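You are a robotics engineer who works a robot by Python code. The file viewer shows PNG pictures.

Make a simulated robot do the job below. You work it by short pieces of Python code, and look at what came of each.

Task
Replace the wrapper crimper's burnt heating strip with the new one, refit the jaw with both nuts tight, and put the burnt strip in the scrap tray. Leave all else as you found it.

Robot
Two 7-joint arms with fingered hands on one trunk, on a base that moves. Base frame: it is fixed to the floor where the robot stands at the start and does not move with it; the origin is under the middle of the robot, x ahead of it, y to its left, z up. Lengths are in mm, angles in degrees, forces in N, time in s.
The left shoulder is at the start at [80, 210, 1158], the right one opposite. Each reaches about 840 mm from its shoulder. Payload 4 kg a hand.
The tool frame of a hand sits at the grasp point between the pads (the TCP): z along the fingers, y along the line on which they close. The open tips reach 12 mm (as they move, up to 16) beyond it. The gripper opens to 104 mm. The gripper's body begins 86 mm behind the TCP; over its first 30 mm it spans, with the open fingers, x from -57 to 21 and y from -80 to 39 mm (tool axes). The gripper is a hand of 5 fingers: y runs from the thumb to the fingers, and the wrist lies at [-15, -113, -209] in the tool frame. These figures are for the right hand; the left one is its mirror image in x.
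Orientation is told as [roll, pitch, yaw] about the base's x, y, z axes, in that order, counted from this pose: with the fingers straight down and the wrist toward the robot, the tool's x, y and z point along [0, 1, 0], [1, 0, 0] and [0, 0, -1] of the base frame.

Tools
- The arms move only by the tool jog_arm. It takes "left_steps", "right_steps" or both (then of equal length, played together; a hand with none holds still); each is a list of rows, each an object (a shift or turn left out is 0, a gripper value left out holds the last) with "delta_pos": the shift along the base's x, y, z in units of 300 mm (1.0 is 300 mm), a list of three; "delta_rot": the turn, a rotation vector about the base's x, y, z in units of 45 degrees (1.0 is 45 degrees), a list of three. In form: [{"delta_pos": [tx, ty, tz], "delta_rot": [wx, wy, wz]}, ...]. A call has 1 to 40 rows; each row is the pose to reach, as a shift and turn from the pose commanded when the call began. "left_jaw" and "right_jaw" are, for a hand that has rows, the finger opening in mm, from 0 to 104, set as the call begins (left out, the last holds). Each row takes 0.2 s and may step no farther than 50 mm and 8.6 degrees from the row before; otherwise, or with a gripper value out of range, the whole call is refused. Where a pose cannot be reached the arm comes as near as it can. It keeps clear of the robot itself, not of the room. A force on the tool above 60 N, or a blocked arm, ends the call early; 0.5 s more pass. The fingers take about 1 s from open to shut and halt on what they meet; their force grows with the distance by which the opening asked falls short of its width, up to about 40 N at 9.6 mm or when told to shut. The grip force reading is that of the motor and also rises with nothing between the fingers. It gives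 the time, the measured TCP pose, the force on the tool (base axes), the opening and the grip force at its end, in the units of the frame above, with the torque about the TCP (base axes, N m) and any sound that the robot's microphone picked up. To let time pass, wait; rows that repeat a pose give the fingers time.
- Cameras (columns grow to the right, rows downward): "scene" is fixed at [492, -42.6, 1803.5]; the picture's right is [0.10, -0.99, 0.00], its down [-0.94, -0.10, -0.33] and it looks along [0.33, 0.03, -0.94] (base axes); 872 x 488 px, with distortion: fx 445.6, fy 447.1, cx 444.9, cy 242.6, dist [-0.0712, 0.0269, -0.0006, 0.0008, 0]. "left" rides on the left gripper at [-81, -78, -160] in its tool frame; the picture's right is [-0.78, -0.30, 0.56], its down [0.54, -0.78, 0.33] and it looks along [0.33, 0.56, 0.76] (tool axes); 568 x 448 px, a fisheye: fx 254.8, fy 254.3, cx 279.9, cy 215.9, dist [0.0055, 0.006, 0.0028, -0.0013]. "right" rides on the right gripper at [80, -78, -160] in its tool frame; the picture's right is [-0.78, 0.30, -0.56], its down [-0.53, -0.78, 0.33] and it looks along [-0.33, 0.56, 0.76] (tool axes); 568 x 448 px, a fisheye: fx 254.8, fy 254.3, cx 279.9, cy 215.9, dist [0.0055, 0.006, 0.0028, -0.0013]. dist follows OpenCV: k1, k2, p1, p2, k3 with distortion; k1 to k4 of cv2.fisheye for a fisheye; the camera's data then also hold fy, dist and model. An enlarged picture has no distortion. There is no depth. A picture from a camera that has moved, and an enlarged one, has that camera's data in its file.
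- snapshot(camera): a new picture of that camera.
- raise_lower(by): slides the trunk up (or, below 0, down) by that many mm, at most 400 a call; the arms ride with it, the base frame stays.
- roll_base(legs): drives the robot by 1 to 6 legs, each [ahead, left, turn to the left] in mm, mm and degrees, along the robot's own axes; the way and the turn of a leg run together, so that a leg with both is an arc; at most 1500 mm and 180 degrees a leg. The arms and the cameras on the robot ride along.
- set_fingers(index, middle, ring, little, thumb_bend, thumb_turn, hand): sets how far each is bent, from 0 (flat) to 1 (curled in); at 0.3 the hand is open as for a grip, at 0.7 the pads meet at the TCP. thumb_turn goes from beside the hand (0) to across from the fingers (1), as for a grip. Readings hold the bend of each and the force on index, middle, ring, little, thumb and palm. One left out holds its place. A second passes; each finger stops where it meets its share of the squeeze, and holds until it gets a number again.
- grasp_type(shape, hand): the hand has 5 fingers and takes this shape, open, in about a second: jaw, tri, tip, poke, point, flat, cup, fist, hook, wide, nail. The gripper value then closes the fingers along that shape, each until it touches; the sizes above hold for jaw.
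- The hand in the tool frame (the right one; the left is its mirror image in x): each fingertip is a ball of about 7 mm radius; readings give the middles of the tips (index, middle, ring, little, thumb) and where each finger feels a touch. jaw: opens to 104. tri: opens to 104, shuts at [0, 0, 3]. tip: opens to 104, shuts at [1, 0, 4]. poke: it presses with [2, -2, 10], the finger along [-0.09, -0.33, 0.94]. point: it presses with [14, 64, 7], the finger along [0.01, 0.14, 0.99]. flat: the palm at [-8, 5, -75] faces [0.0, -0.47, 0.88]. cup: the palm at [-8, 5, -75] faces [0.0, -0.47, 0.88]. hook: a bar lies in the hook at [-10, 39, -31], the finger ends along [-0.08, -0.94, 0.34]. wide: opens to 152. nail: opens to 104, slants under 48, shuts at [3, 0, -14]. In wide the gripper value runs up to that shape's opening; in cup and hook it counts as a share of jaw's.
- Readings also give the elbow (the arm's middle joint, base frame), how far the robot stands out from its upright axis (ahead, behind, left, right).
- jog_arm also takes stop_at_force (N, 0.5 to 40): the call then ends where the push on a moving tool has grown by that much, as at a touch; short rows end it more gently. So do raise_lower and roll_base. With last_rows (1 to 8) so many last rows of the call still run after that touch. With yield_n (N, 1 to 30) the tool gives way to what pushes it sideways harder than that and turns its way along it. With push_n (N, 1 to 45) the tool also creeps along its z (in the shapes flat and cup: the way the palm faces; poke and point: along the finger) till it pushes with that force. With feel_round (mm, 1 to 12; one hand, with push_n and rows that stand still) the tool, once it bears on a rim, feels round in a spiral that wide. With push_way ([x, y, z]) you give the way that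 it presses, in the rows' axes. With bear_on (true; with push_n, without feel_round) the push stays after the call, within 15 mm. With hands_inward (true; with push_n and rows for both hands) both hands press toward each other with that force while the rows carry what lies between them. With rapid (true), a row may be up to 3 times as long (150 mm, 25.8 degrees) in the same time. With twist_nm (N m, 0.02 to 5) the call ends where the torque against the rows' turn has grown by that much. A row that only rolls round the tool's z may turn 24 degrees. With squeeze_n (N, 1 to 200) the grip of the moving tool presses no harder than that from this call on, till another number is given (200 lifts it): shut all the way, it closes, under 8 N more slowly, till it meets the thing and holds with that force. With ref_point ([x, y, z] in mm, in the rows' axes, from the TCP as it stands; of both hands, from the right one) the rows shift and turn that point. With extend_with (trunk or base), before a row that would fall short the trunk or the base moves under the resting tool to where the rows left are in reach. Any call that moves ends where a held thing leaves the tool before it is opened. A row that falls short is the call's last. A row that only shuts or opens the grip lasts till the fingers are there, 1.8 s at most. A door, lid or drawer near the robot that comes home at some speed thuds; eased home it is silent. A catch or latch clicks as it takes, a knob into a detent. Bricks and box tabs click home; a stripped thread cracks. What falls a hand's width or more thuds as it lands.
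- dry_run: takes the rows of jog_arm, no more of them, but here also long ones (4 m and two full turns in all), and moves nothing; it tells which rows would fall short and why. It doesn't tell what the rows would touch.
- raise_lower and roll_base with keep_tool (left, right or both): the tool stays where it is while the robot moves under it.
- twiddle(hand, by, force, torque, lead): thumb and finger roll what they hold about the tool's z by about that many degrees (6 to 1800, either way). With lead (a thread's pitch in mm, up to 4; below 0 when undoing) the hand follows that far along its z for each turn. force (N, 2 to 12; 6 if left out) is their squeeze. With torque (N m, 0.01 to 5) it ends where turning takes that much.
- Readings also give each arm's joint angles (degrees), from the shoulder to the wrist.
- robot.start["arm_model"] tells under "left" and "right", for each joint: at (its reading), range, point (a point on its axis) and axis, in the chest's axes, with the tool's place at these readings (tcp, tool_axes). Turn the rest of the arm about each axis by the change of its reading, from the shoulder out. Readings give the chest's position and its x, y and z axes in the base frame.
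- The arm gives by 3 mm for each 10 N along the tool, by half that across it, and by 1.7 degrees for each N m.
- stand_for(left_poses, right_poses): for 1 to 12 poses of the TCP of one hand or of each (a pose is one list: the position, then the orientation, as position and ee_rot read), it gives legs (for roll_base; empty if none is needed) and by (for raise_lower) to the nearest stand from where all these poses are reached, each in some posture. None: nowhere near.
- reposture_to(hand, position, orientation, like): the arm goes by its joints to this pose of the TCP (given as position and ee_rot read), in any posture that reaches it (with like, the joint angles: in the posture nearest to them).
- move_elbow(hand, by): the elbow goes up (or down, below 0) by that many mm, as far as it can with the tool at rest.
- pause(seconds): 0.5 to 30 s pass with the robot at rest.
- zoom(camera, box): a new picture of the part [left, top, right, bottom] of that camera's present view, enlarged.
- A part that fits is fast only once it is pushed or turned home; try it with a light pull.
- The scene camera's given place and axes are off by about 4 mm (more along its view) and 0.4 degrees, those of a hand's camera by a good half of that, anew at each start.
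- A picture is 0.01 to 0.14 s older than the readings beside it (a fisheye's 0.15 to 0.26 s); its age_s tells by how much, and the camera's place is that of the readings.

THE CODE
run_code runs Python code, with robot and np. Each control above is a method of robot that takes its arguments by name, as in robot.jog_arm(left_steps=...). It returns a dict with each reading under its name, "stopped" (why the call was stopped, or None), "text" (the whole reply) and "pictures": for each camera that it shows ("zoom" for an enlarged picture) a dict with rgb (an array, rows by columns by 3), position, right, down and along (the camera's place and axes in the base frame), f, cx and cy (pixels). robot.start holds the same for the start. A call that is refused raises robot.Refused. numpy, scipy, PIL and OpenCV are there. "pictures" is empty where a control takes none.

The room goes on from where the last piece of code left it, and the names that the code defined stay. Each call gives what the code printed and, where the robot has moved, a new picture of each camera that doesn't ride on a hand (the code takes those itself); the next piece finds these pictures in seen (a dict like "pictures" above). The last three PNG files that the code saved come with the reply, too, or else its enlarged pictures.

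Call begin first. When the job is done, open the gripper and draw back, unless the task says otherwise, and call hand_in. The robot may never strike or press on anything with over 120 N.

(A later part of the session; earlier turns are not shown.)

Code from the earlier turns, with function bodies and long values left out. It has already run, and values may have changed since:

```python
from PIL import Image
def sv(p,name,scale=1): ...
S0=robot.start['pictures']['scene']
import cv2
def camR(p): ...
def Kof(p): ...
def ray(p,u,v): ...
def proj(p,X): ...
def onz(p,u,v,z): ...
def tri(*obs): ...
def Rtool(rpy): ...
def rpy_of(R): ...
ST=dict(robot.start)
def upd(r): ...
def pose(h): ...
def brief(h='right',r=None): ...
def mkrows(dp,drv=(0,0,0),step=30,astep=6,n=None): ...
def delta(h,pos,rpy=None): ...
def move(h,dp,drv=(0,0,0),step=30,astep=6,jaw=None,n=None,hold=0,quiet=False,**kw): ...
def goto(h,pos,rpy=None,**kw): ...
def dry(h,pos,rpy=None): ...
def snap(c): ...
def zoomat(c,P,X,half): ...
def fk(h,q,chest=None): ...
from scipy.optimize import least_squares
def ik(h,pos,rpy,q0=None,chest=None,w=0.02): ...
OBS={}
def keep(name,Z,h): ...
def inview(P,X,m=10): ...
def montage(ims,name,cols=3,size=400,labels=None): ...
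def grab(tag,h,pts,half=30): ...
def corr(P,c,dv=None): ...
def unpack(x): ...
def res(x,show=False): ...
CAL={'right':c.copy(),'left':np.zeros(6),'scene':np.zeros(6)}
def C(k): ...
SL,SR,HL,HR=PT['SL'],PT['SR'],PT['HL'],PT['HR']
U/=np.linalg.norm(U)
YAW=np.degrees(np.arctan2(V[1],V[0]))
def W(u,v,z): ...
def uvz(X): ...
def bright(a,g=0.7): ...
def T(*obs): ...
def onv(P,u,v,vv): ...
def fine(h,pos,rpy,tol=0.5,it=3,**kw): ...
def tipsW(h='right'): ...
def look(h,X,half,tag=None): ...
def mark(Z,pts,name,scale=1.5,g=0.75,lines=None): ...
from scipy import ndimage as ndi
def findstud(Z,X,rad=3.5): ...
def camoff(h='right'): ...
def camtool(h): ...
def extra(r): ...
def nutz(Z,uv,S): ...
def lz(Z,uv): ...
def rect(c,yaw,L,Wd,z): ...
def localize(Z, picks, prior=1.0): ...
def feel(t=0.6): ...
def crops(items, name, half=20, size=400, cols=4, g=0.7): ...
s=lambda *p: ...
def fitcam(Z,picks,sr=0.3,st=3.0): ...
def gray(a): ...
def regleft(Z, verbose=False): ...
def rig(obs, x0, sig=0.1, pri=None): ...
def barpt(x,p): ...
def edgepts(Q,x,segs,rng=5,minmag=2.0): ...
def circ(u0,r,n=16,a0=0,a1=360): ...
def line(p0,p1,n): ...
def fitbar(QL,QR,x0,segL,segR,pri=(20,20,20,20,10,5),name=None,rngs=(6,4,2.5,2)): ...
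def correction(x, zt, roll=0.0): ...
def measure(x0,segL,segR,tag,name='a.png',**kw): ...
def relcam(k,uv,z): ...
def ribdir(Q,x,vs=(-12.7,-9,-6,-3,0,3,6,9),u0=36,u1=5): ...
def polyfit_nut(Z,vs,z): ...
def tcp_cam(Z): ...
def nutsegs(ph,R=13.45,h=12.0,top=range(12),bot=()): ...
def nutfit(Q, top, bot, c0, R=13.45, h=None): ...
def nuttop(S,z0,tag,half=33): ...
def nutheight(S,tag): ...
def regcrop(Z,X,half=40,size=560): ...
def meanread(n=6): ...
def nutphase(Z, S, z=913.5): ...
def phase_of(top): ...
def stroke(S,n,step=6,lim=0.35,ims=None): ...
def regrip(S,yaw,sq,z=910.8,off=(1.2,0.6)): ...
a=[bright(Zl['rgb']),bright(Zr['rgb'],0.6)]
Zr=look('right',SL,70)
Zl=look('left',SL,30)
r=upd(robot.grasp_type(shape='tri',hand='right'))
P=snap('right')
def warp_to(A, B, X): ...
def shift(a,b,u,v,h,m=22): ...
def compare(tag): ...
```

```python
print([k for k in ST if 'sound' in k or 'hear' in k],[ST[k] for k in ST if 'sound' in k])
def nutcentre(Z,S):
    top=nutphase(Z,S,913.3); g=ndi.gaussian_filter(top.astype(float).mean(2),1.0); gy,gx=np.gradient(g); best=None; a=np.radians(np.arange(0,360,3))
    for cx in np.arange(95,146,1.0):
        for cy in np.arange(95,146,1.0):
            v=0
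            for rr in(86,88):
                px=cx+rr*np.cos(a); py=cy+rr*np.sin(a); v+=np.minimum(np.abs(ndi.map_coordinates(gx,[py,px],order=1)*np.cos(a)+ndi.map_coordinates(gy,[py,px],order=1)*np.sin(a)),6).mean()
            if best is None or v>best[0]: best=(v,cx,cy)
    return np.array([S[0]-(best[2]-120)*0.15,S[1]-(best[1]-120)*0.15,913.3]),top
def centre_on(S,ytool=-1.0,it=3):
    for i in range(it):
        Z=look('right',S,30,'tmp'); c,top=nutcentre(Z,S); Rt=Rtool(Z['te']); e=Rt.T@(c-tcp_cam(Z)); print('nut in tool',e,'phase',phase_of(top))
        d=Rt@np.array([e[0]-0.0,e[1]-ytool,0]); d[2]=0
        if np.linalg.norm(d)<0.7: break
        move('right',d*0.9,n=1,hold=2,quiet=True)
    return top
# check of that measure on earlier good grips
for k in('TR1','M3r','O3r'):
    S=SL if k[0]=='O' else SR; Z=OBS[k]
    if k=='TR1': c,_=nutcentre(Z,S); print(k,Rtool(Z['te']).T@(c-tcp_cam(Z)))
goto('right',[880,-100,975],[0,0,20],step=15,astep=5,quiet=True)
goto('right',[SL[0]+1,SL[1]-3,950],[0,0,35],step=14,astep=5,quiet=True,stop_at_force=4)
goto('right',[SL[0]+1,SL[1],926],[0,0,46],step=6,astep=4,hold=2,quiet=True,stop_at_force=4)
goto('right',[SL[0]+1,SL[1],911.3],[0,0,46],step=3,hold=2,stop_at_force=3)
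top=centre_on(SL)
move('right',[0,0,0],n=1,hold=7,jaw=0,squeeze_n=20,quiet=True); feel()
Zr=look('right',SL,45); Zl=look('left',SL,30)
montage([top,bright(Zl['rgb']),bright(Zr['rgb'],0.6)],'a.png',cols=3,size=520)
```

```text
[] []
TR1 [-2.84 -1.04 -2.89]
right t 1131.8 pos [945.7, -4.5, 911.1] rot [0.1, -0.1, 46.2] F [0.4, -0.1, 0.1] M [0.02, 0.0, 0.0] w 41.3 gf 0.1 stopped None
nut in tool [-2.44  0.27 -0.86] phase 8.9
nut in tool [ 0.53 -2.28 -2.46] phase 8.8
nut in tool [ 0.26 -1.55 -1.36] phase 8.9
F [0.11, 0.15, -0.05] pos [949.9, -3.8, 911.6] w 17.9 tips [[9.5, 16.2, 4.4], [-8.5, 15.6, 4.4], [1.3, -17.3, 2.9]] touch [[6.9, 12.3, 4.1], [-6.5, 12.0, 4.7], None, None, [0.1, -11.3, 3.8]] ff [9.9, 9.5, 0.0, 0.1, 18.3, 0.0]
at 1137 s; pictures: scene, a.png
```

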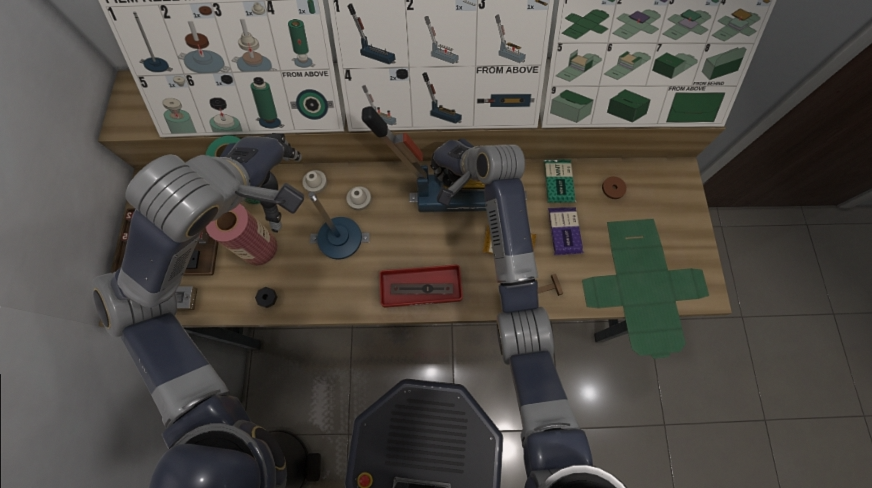

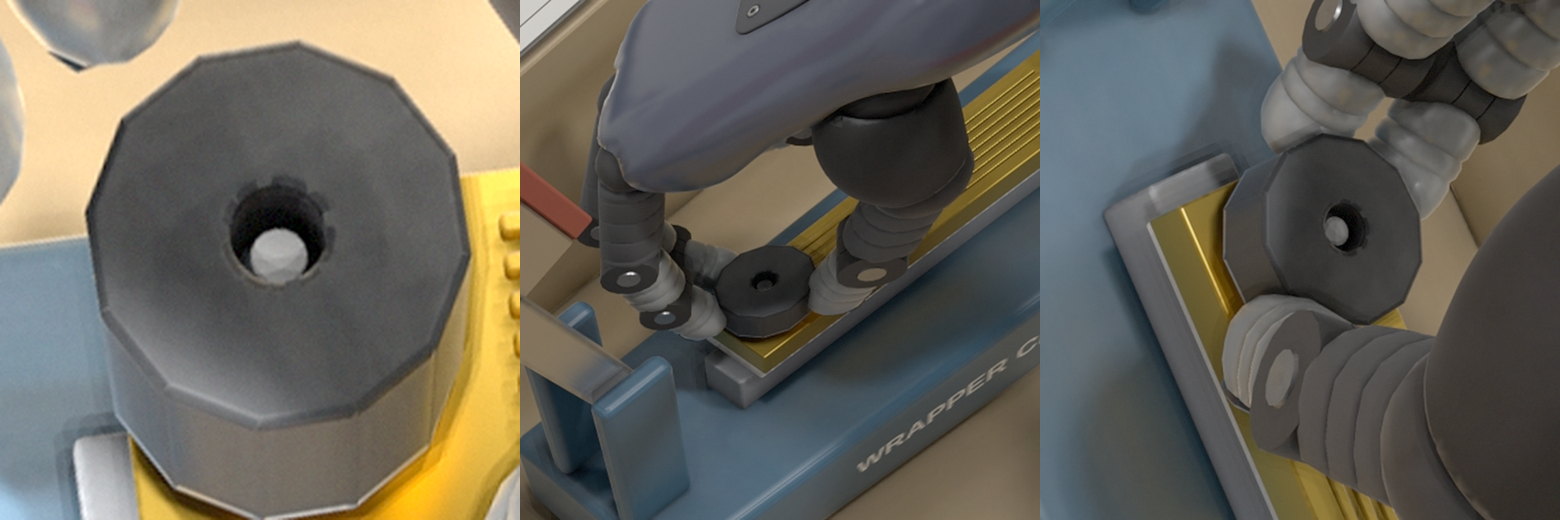

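```python
SOUNDS=[]
_upd=upd
def upd(r):
    for l in r.get('text','').split('\n'):
        if any(w in l.lower() for w in('sound','heard','crack','thud','click')): SOUNDS.append((r.get('clock'),l)); print('!!',l)
    return _upd(r)
ims=[]; stroke(SL,7,lim=0.29,ims=ims)
montage(ims,'a.png',cols=4,size=360)
import glob,os
print(os.listdir('.')[:20])
```

```text
yaw 40.5 Mz 0.043 F [-0.6  1.4  0.2] phase 9.3 w 17.4 tips x 9.5 -0.8 
yaw 34.4 Mz 0.183 F [-1.3  2.4  0.1] phase 7.7 w 16.3 tips x 9.0 -2.2 
yaw 28.5 Mz 0.203 F [-1.4  0.8  0. ] phase 1.3 w 16.3 tips x 9.0 -1.0 
yaw 22.4 Mz 0.203 F [-0.5  0.4 -0.2] phase 24.4 w 17.0 tips x 9.0 -0.5 
yaw 16.6 Mz 0.243 F [-1.2  0.6 -0. ] phase 18.9 w 17.0 tips x 9.0 -0.5 
yaw 10.7 Mz 0.263 F [ 1.7  0.9 -0.2] phase 15.3 w 17.0 tips x 9.0 -0.5 
yaw 4.8 Mz 0.297 F [-0.1  2.9 -0.1] phase 9.7 w 17.0 tips x 9.0 -0.5 
['now.json', '.link', '.new', 'a.png', '.mark', 'c.png', '.shown', 'printed.txt', 'pics', 'b.png']
at 1154 s; pictures: scene, a.png
```

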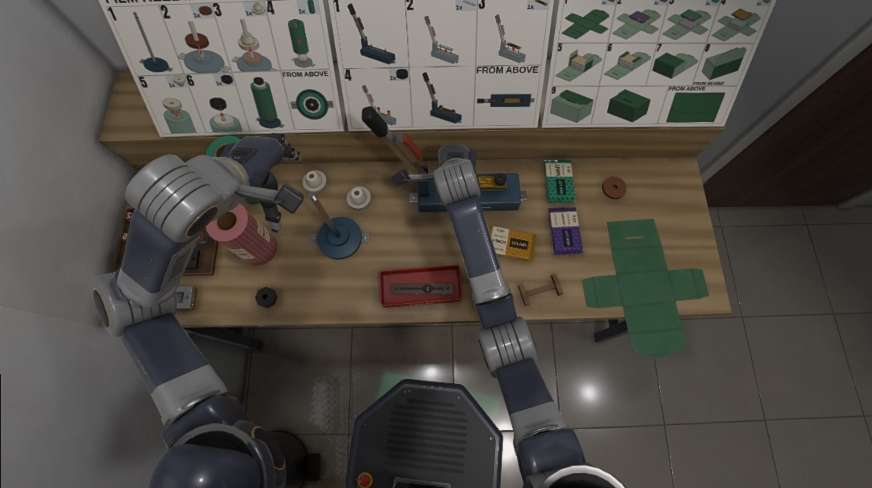

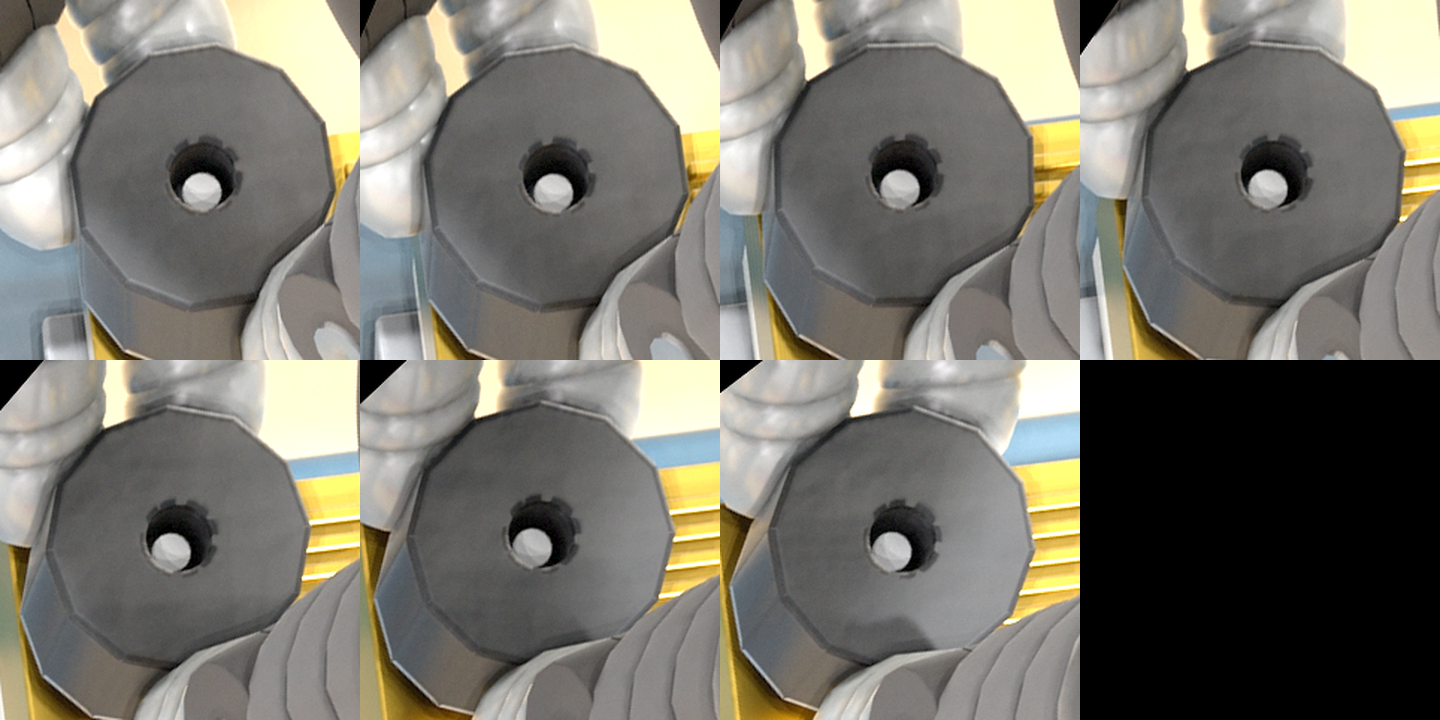

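```python
move('right',[0,0,0],n=1,hold=3,jaw=42,quiet=True)
move('right',[0,0,34],step=7,quiet=True,stop_at_force=4)
goto('right',[905,-120,985],[0,0,7],step=14,quiet=True)
def revisit(pre,views=('V2','V3','V4','V5','V7')):
    for v in views:
        if v=='V7': goto('right',[900,-190,995],[0,0,7],quiet=True,step=20)
        goto('right',OBS[v]['tp'],OBS[v]['te'],step=18,astep=5,hold=3,quiet=True)
        P=snap('right'); t=pre+v[1]; keep(t,P,'right')
        for n,X in(('SL',SL),('SR',SR)):
            A=OBS[v+'_'+n]
            if inview(P,X): keep(t+'_'+n,zoomat('right',P,X+[2,-2.3,1.7],30),'right')
revisit('F')
compare('F5')
def topfine(Z,S,z=913.8,sc=0.05,n=641):
    Q=corr(Z,CAL[Z['hand']]); xs=(np.arange(n)-n//2)*sc; XX,YY=np.meshgrid(xs,xs); Pw=np.stack([S[0]-YY,S[1]-XX,np.full_like(XX,z)],-1)
    c=(Pw-Q['position'])@camR(Q); uu=Q['f']*c[...,0]/c[...,2]+Q['cx']; vv=Q['f']*c[...,1]/c[...,2]+Q['cy']
    d=Q['position']-S
    return cv2.remap(np.asarray(Z['rgb']).astype(np.uint8),uu.astype(np.float32),vv.astype(np.float32),cv2.INTER_CUBIC),d[:2]/d[2]
ims=[];lab=[]
for v,n,S in(('2','SL',SL),('3','SL',SL),('4','SL',SL),('3','SR',SR),('7','SR',SR)):
    for p in'VF':
        im,sl=topfine(OBS[p+v+'_'+n],S); ims.append(np.clip(255*(im/110.)**0.7,0,255)); lab.append(p+v+n+str(sl.round(2)))
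montage(ims[0::2]+ims[1::2],'a.png',cols=5,size=400,labels=lab[0::2]+lab[1::2])
```

```text
SL hole [-3.16  4.08] 0.94 refs [(array([-2.23,  3.  ]), np.float32(0.98)), (array([-3.29,  3.06]), np.float32(0.82))] height over first state [np.float64(-0.24), np.float64(-0.14)] px/mm [ 2.84 -5.18]
SR hole [-4.91  3.85] 0.93 refs [(array([-5.03,  2.08]), np.float32(0.88)), (array([-3.13,  0.96]), np.float32(0.95))] height over first state [np.float64(-0.2), np.float64(-0.53)] px/mm [ 4.08 -4.88]
at 1173 s; pictures: scene, a.png
```

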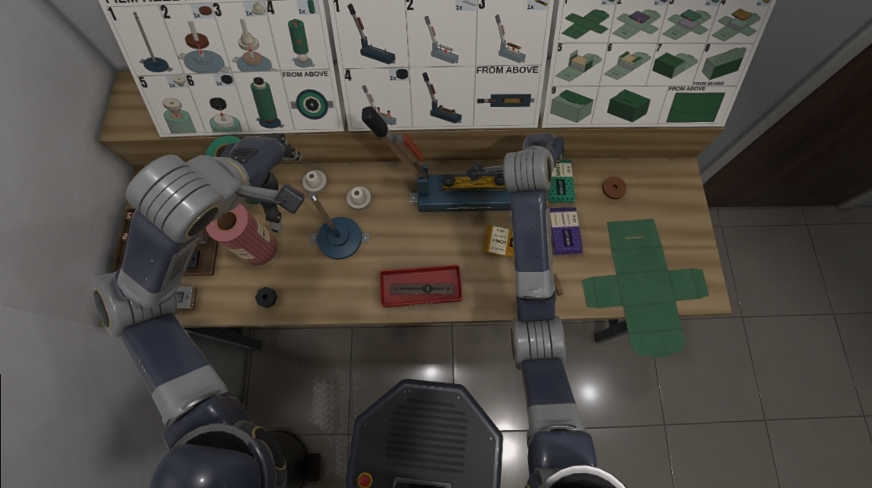

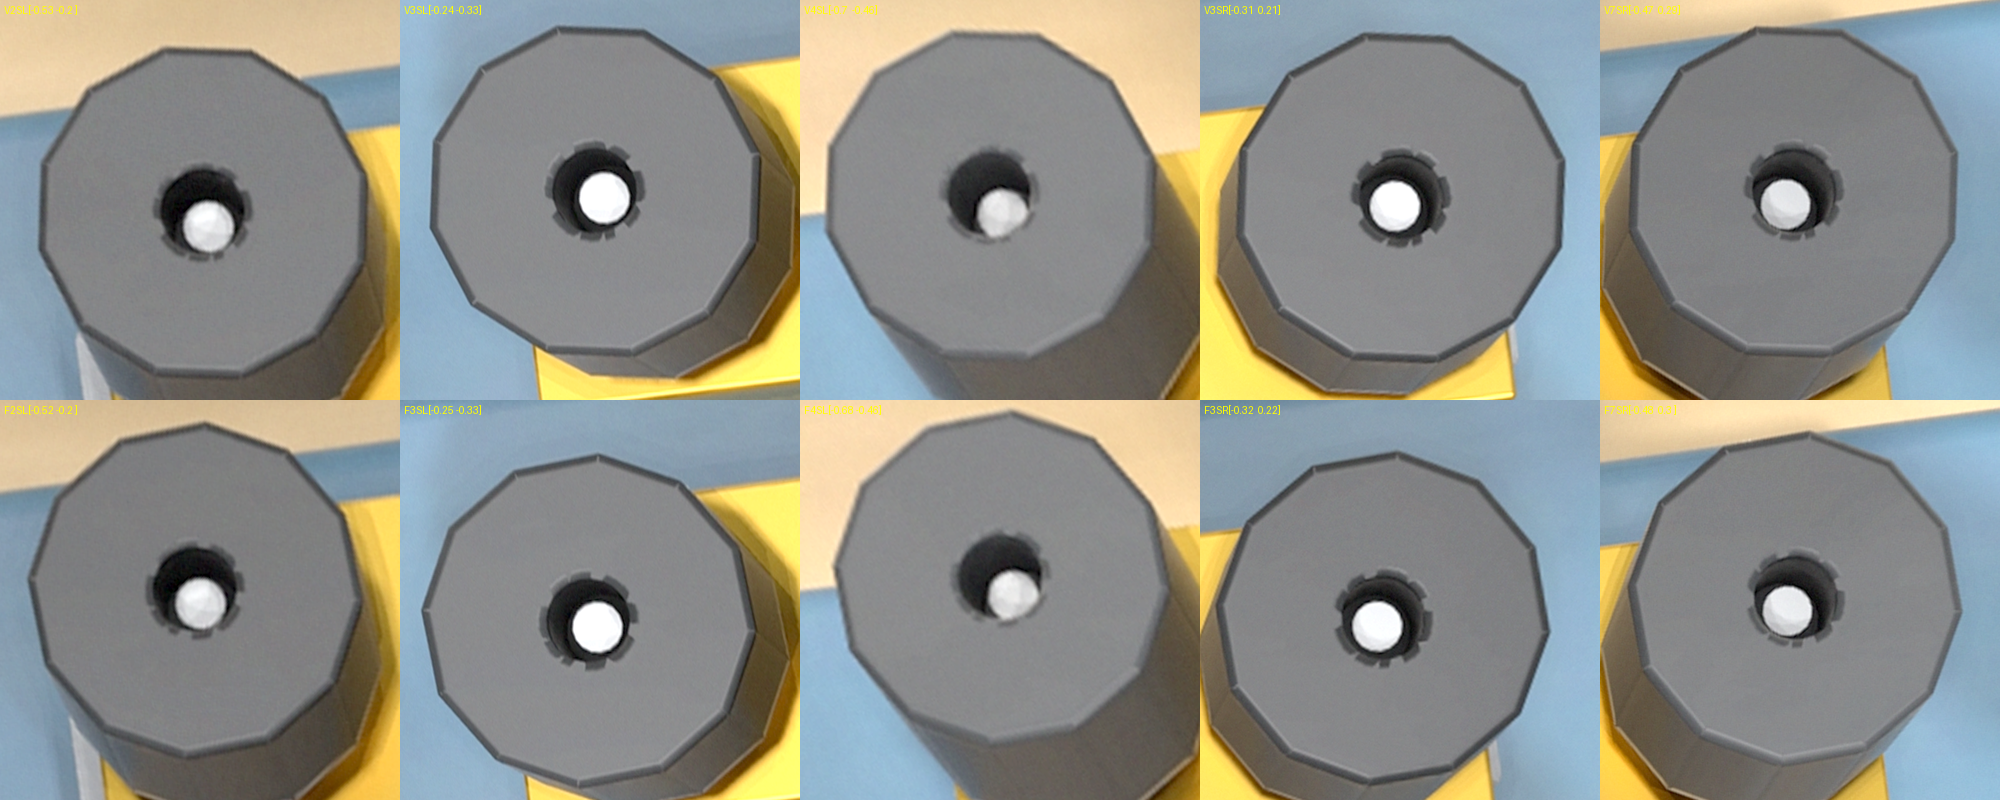

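```python
def depth(Z,S):
    im,sl=topfine(Z,S); g=ndi.gaussian_filter(im.astype(float).mean(2),1.5); n=g.shape[0]
    c0,top=nutcentre(Z,S); ph=phase_of(top)
    # stud disc
    d=ndi.gaussian_filter(g,22)-ndi.gaussian_filter(g,45); m=np.zeros_like(d,bool); m[250:400,250:400]=True
    sy,sx=np.unravel_index(np.argmax(np.where(m,d,-1e9)),d.shape); sc=np.array([sx,sy],float)
    for _ in range(3):
        P=[]
        for a in np.radians(np.arange(0,360,6)):
            e=np.array([np.cos(a),np.sin(a)]); 
            if e@np.array([-sl[1],-sl[0]])/np.linalg.norm(sl)>0.55: continue
            rr=np.arange(28,56,0.25); pr=ndi.map_coordinates(g,[sc[1]+rr*e[1],sc[0]+rr*e[0]],order=1); dv=-np.gradient(pr); w=np.clip(dv-0.6*dv.max(),0,None); P.append(sc+e*(w@rr)/w.sum())
        P=np.array(P); f=least_squares(lambda x:np.linalg.norm(P-x[:2],axis=1)-x[2],np.r_[sc,40],loss='soft_l1',f_scale=0.5); sc=f.x[:2]; rs=f.x[2]
    # top face polygon: edge from the lit face to the dark chamfer
    pc=np.array([320-(c0[1]-S[1])/0.05,320-(c0[0]-S[0])/0.05]); x=np.r_[pc,248,-np.radians(ph)]
    for rng in(22,10,6):
        E=[]
        for k in range(12):
            a=x[3]+k*np.pi/6; e=np.array([np.cos(a),np.sin(a)]); t=np.array([-e[1],e[0]])
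            for tt in(-35,0,35):
                rr=x[2]+np.arange(-rng,rng,0.25); pr=np.mean([ndi.map_coordinates(g,[x[1]+rr*e[1]+(tt+j)*t[1],x[0]+rr*e[0]+(tt+j)*t[0]],order=1,mode='nearest') for j in range(-12,13,3)],0)
                dv=-np.gradient(pr); i=np.argmax(dv)
                if dv[i]<0.08 or i<4 or i>len(rr)-5: continue
                lo,hi=max(0,i-12),i+13; w=np.clip(dv[lo:hi]-0.6*dv[i],0,None); E.append((k,x[:2]+e*(w@rr[lo:hi])/w.sum()+tt*t))
        f=least_squares(lambda x:[(p-x[:2])@np.array([np.cos(x[3]+k*np.pi/6),np.sin(x[3]+k*np.pi/6)])-x[2] for k,p in E],x,loss='soft_l1',f_scale=0.5); x=f.x
    off=(sc-x[:2])*0.05; ow=np.array([-off[1],-off[0]])
    return round(ow@sl/(sl@sl),3),round(np.cross(sl,ow)/np.linalg.norm(sl),3),round(rs*0.05,2),round(x[2]*0.05,2),len(E)
for v,n,S in(('2','SL',SL),('3','SL',SL),('4','SL',SL),('2','SR',SR),('3','SR',SR),('4','SR',SR),('7','SR',SR)):
    try:
        a=depth(OBS['V'+v+'_'+n],S); b=depth(OBS['F'+v+'_'+n],S); print(v,n,'start',*a,'| now',*b,'| change',round(b[0]-a[0],2))
    except Exception as e: print(v,n,e)
```

```text
2 SL start 2.243 -0.002 1.99 12.52 36 | now 2.132 0.01 1.98 12.45 35 | change -0.11
3 SL start 2.254 0.015 2.0 12.5 36 | now 2.11 0.039 1.98 12.39 36 | change -0.14
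4 SL start 2.21 -0.001 1.95 12.46 33 | now 2.127 0.006 1.96 12.44 33 | change -0.08
2 SR start 2.151 -0.041 1.98 12.57 36 | now 2.05 -0.027 1.98 12.51 34 | change -0.1
3 SR start 2.208 -0.026 1.98 12.47 36 | now 2.023 -0.017 1.97 12.41 36 | change -0.19
4 SR start 2.295 0.004 1.96 12.4 36 | now 2.197 -0.006 1.95 12.37 36 | change -0.1
7 SR start 2.211 -0.023 1.97 12.48 36 | now 2.074 -0.03 1.96 12.41 36 | change -0.14
at 1173 s; pictures: none, as the robot has not moved
```

```python
goto('right',[880,-230,1030],[0,0,0],step=20,astep=5,quiet=True)
goto('right',[775,-270,1120],[0,0,0],step=25,quiet=True)
r=upd(robot.grasp_type(shape='jaw',hand='right'))
move('right',[0,0,0],n=1,hold=2,jaw=104)
r=upd(robot.roll_base(legs=[[-285,0,0]])); brief('right'); brief('left'); print(r['robot x, y, heading'])
upd(robot.pause(seconds=3))
P=snap('scene')
d=np.abs(ndi.gaussian_filter(gray(P['rgb']),0.8)-ndi.gaussian_filter(gray(S0['rgb']),0.8)); Image.fromarray(np.clip(d*6,0,255).astype(np.uint8)).resize((1308,732)).save('a.png')
Z=robot.zoom(camera='scene',box=[350,100,550,230])['pictures']['zoom']; sv(Z,'b.png')
Z=robot.zoom(camera='scene',box=[370,210,600,330])['pictures']['zoom']; sv(Z,'c.png')
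print(SOUNDS)
```

```text
right t 1179.0 pos [773.2, -267.5, 1120.6] rot [0.4, -0.3, 0.1] F [-0.1, 0.3, 0.1] M [0.02, -0.03, 0.01] w 97.8 gf 0.2 stopped None
right t 1181.9 pos [493.4, -269.1, 1122.7] rot [0.3, -0.2, -0.3] F [0.0, 0.4, 0.1] M [0.02, -0.01, -0.04] w 97.8 gf 0.0 stopped None
left t 1181.9 pos [485.8, 231.3, 1191.3] rot [-0.2, -0.2, 0.0] F [0.1, -0.7, 0.3] M [0.03, 0.0, 0.03] w 103.8 gf 0.0 stopped None
[8.0, -0.8, -0.2]
[]
at 1188 s; pictures: scene, a.png, b.png, c.png
```

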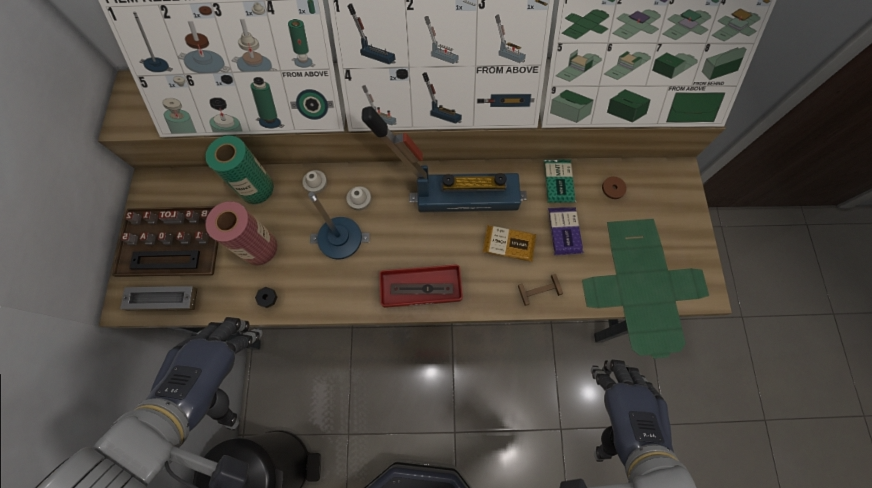

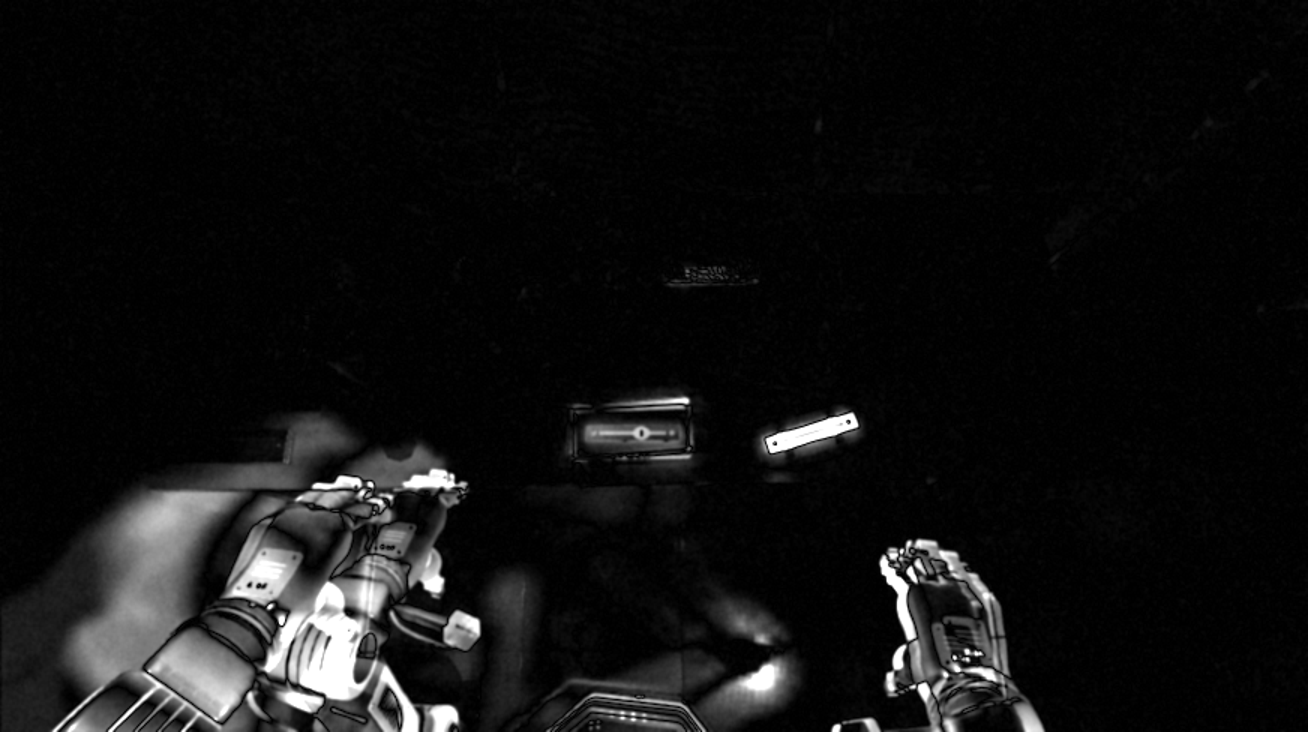

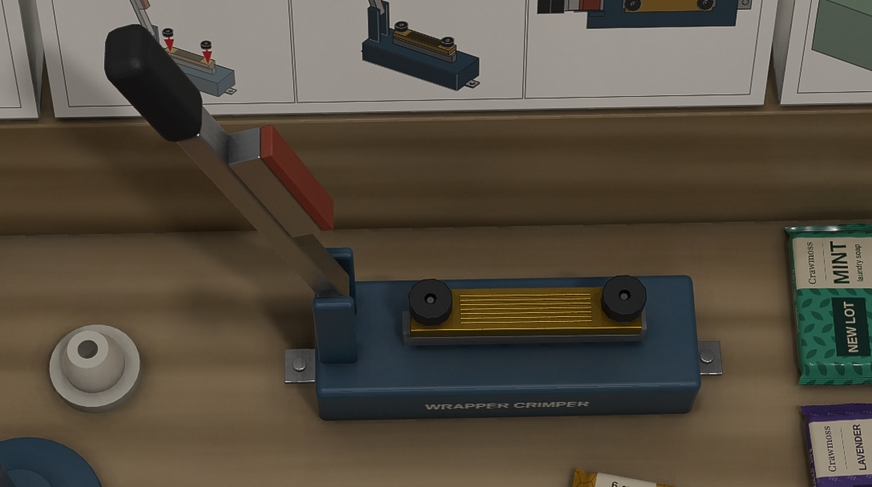

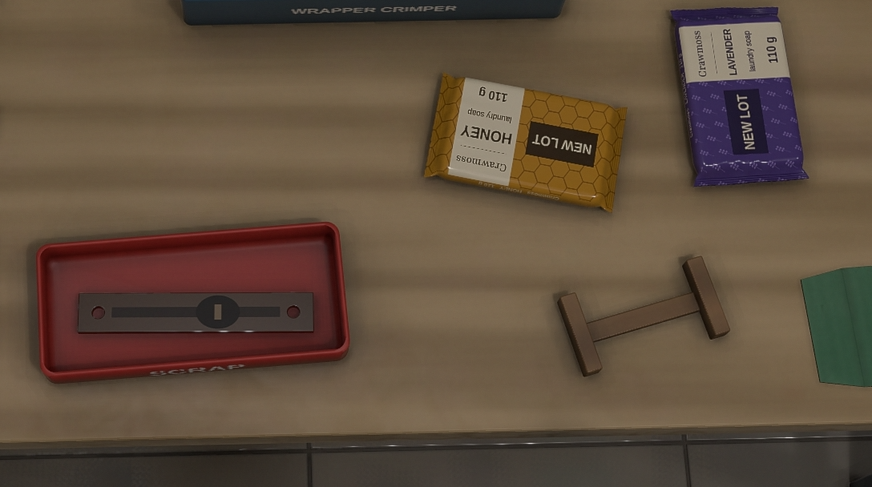

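Request:
hand_in()

```text
Handed in.
```

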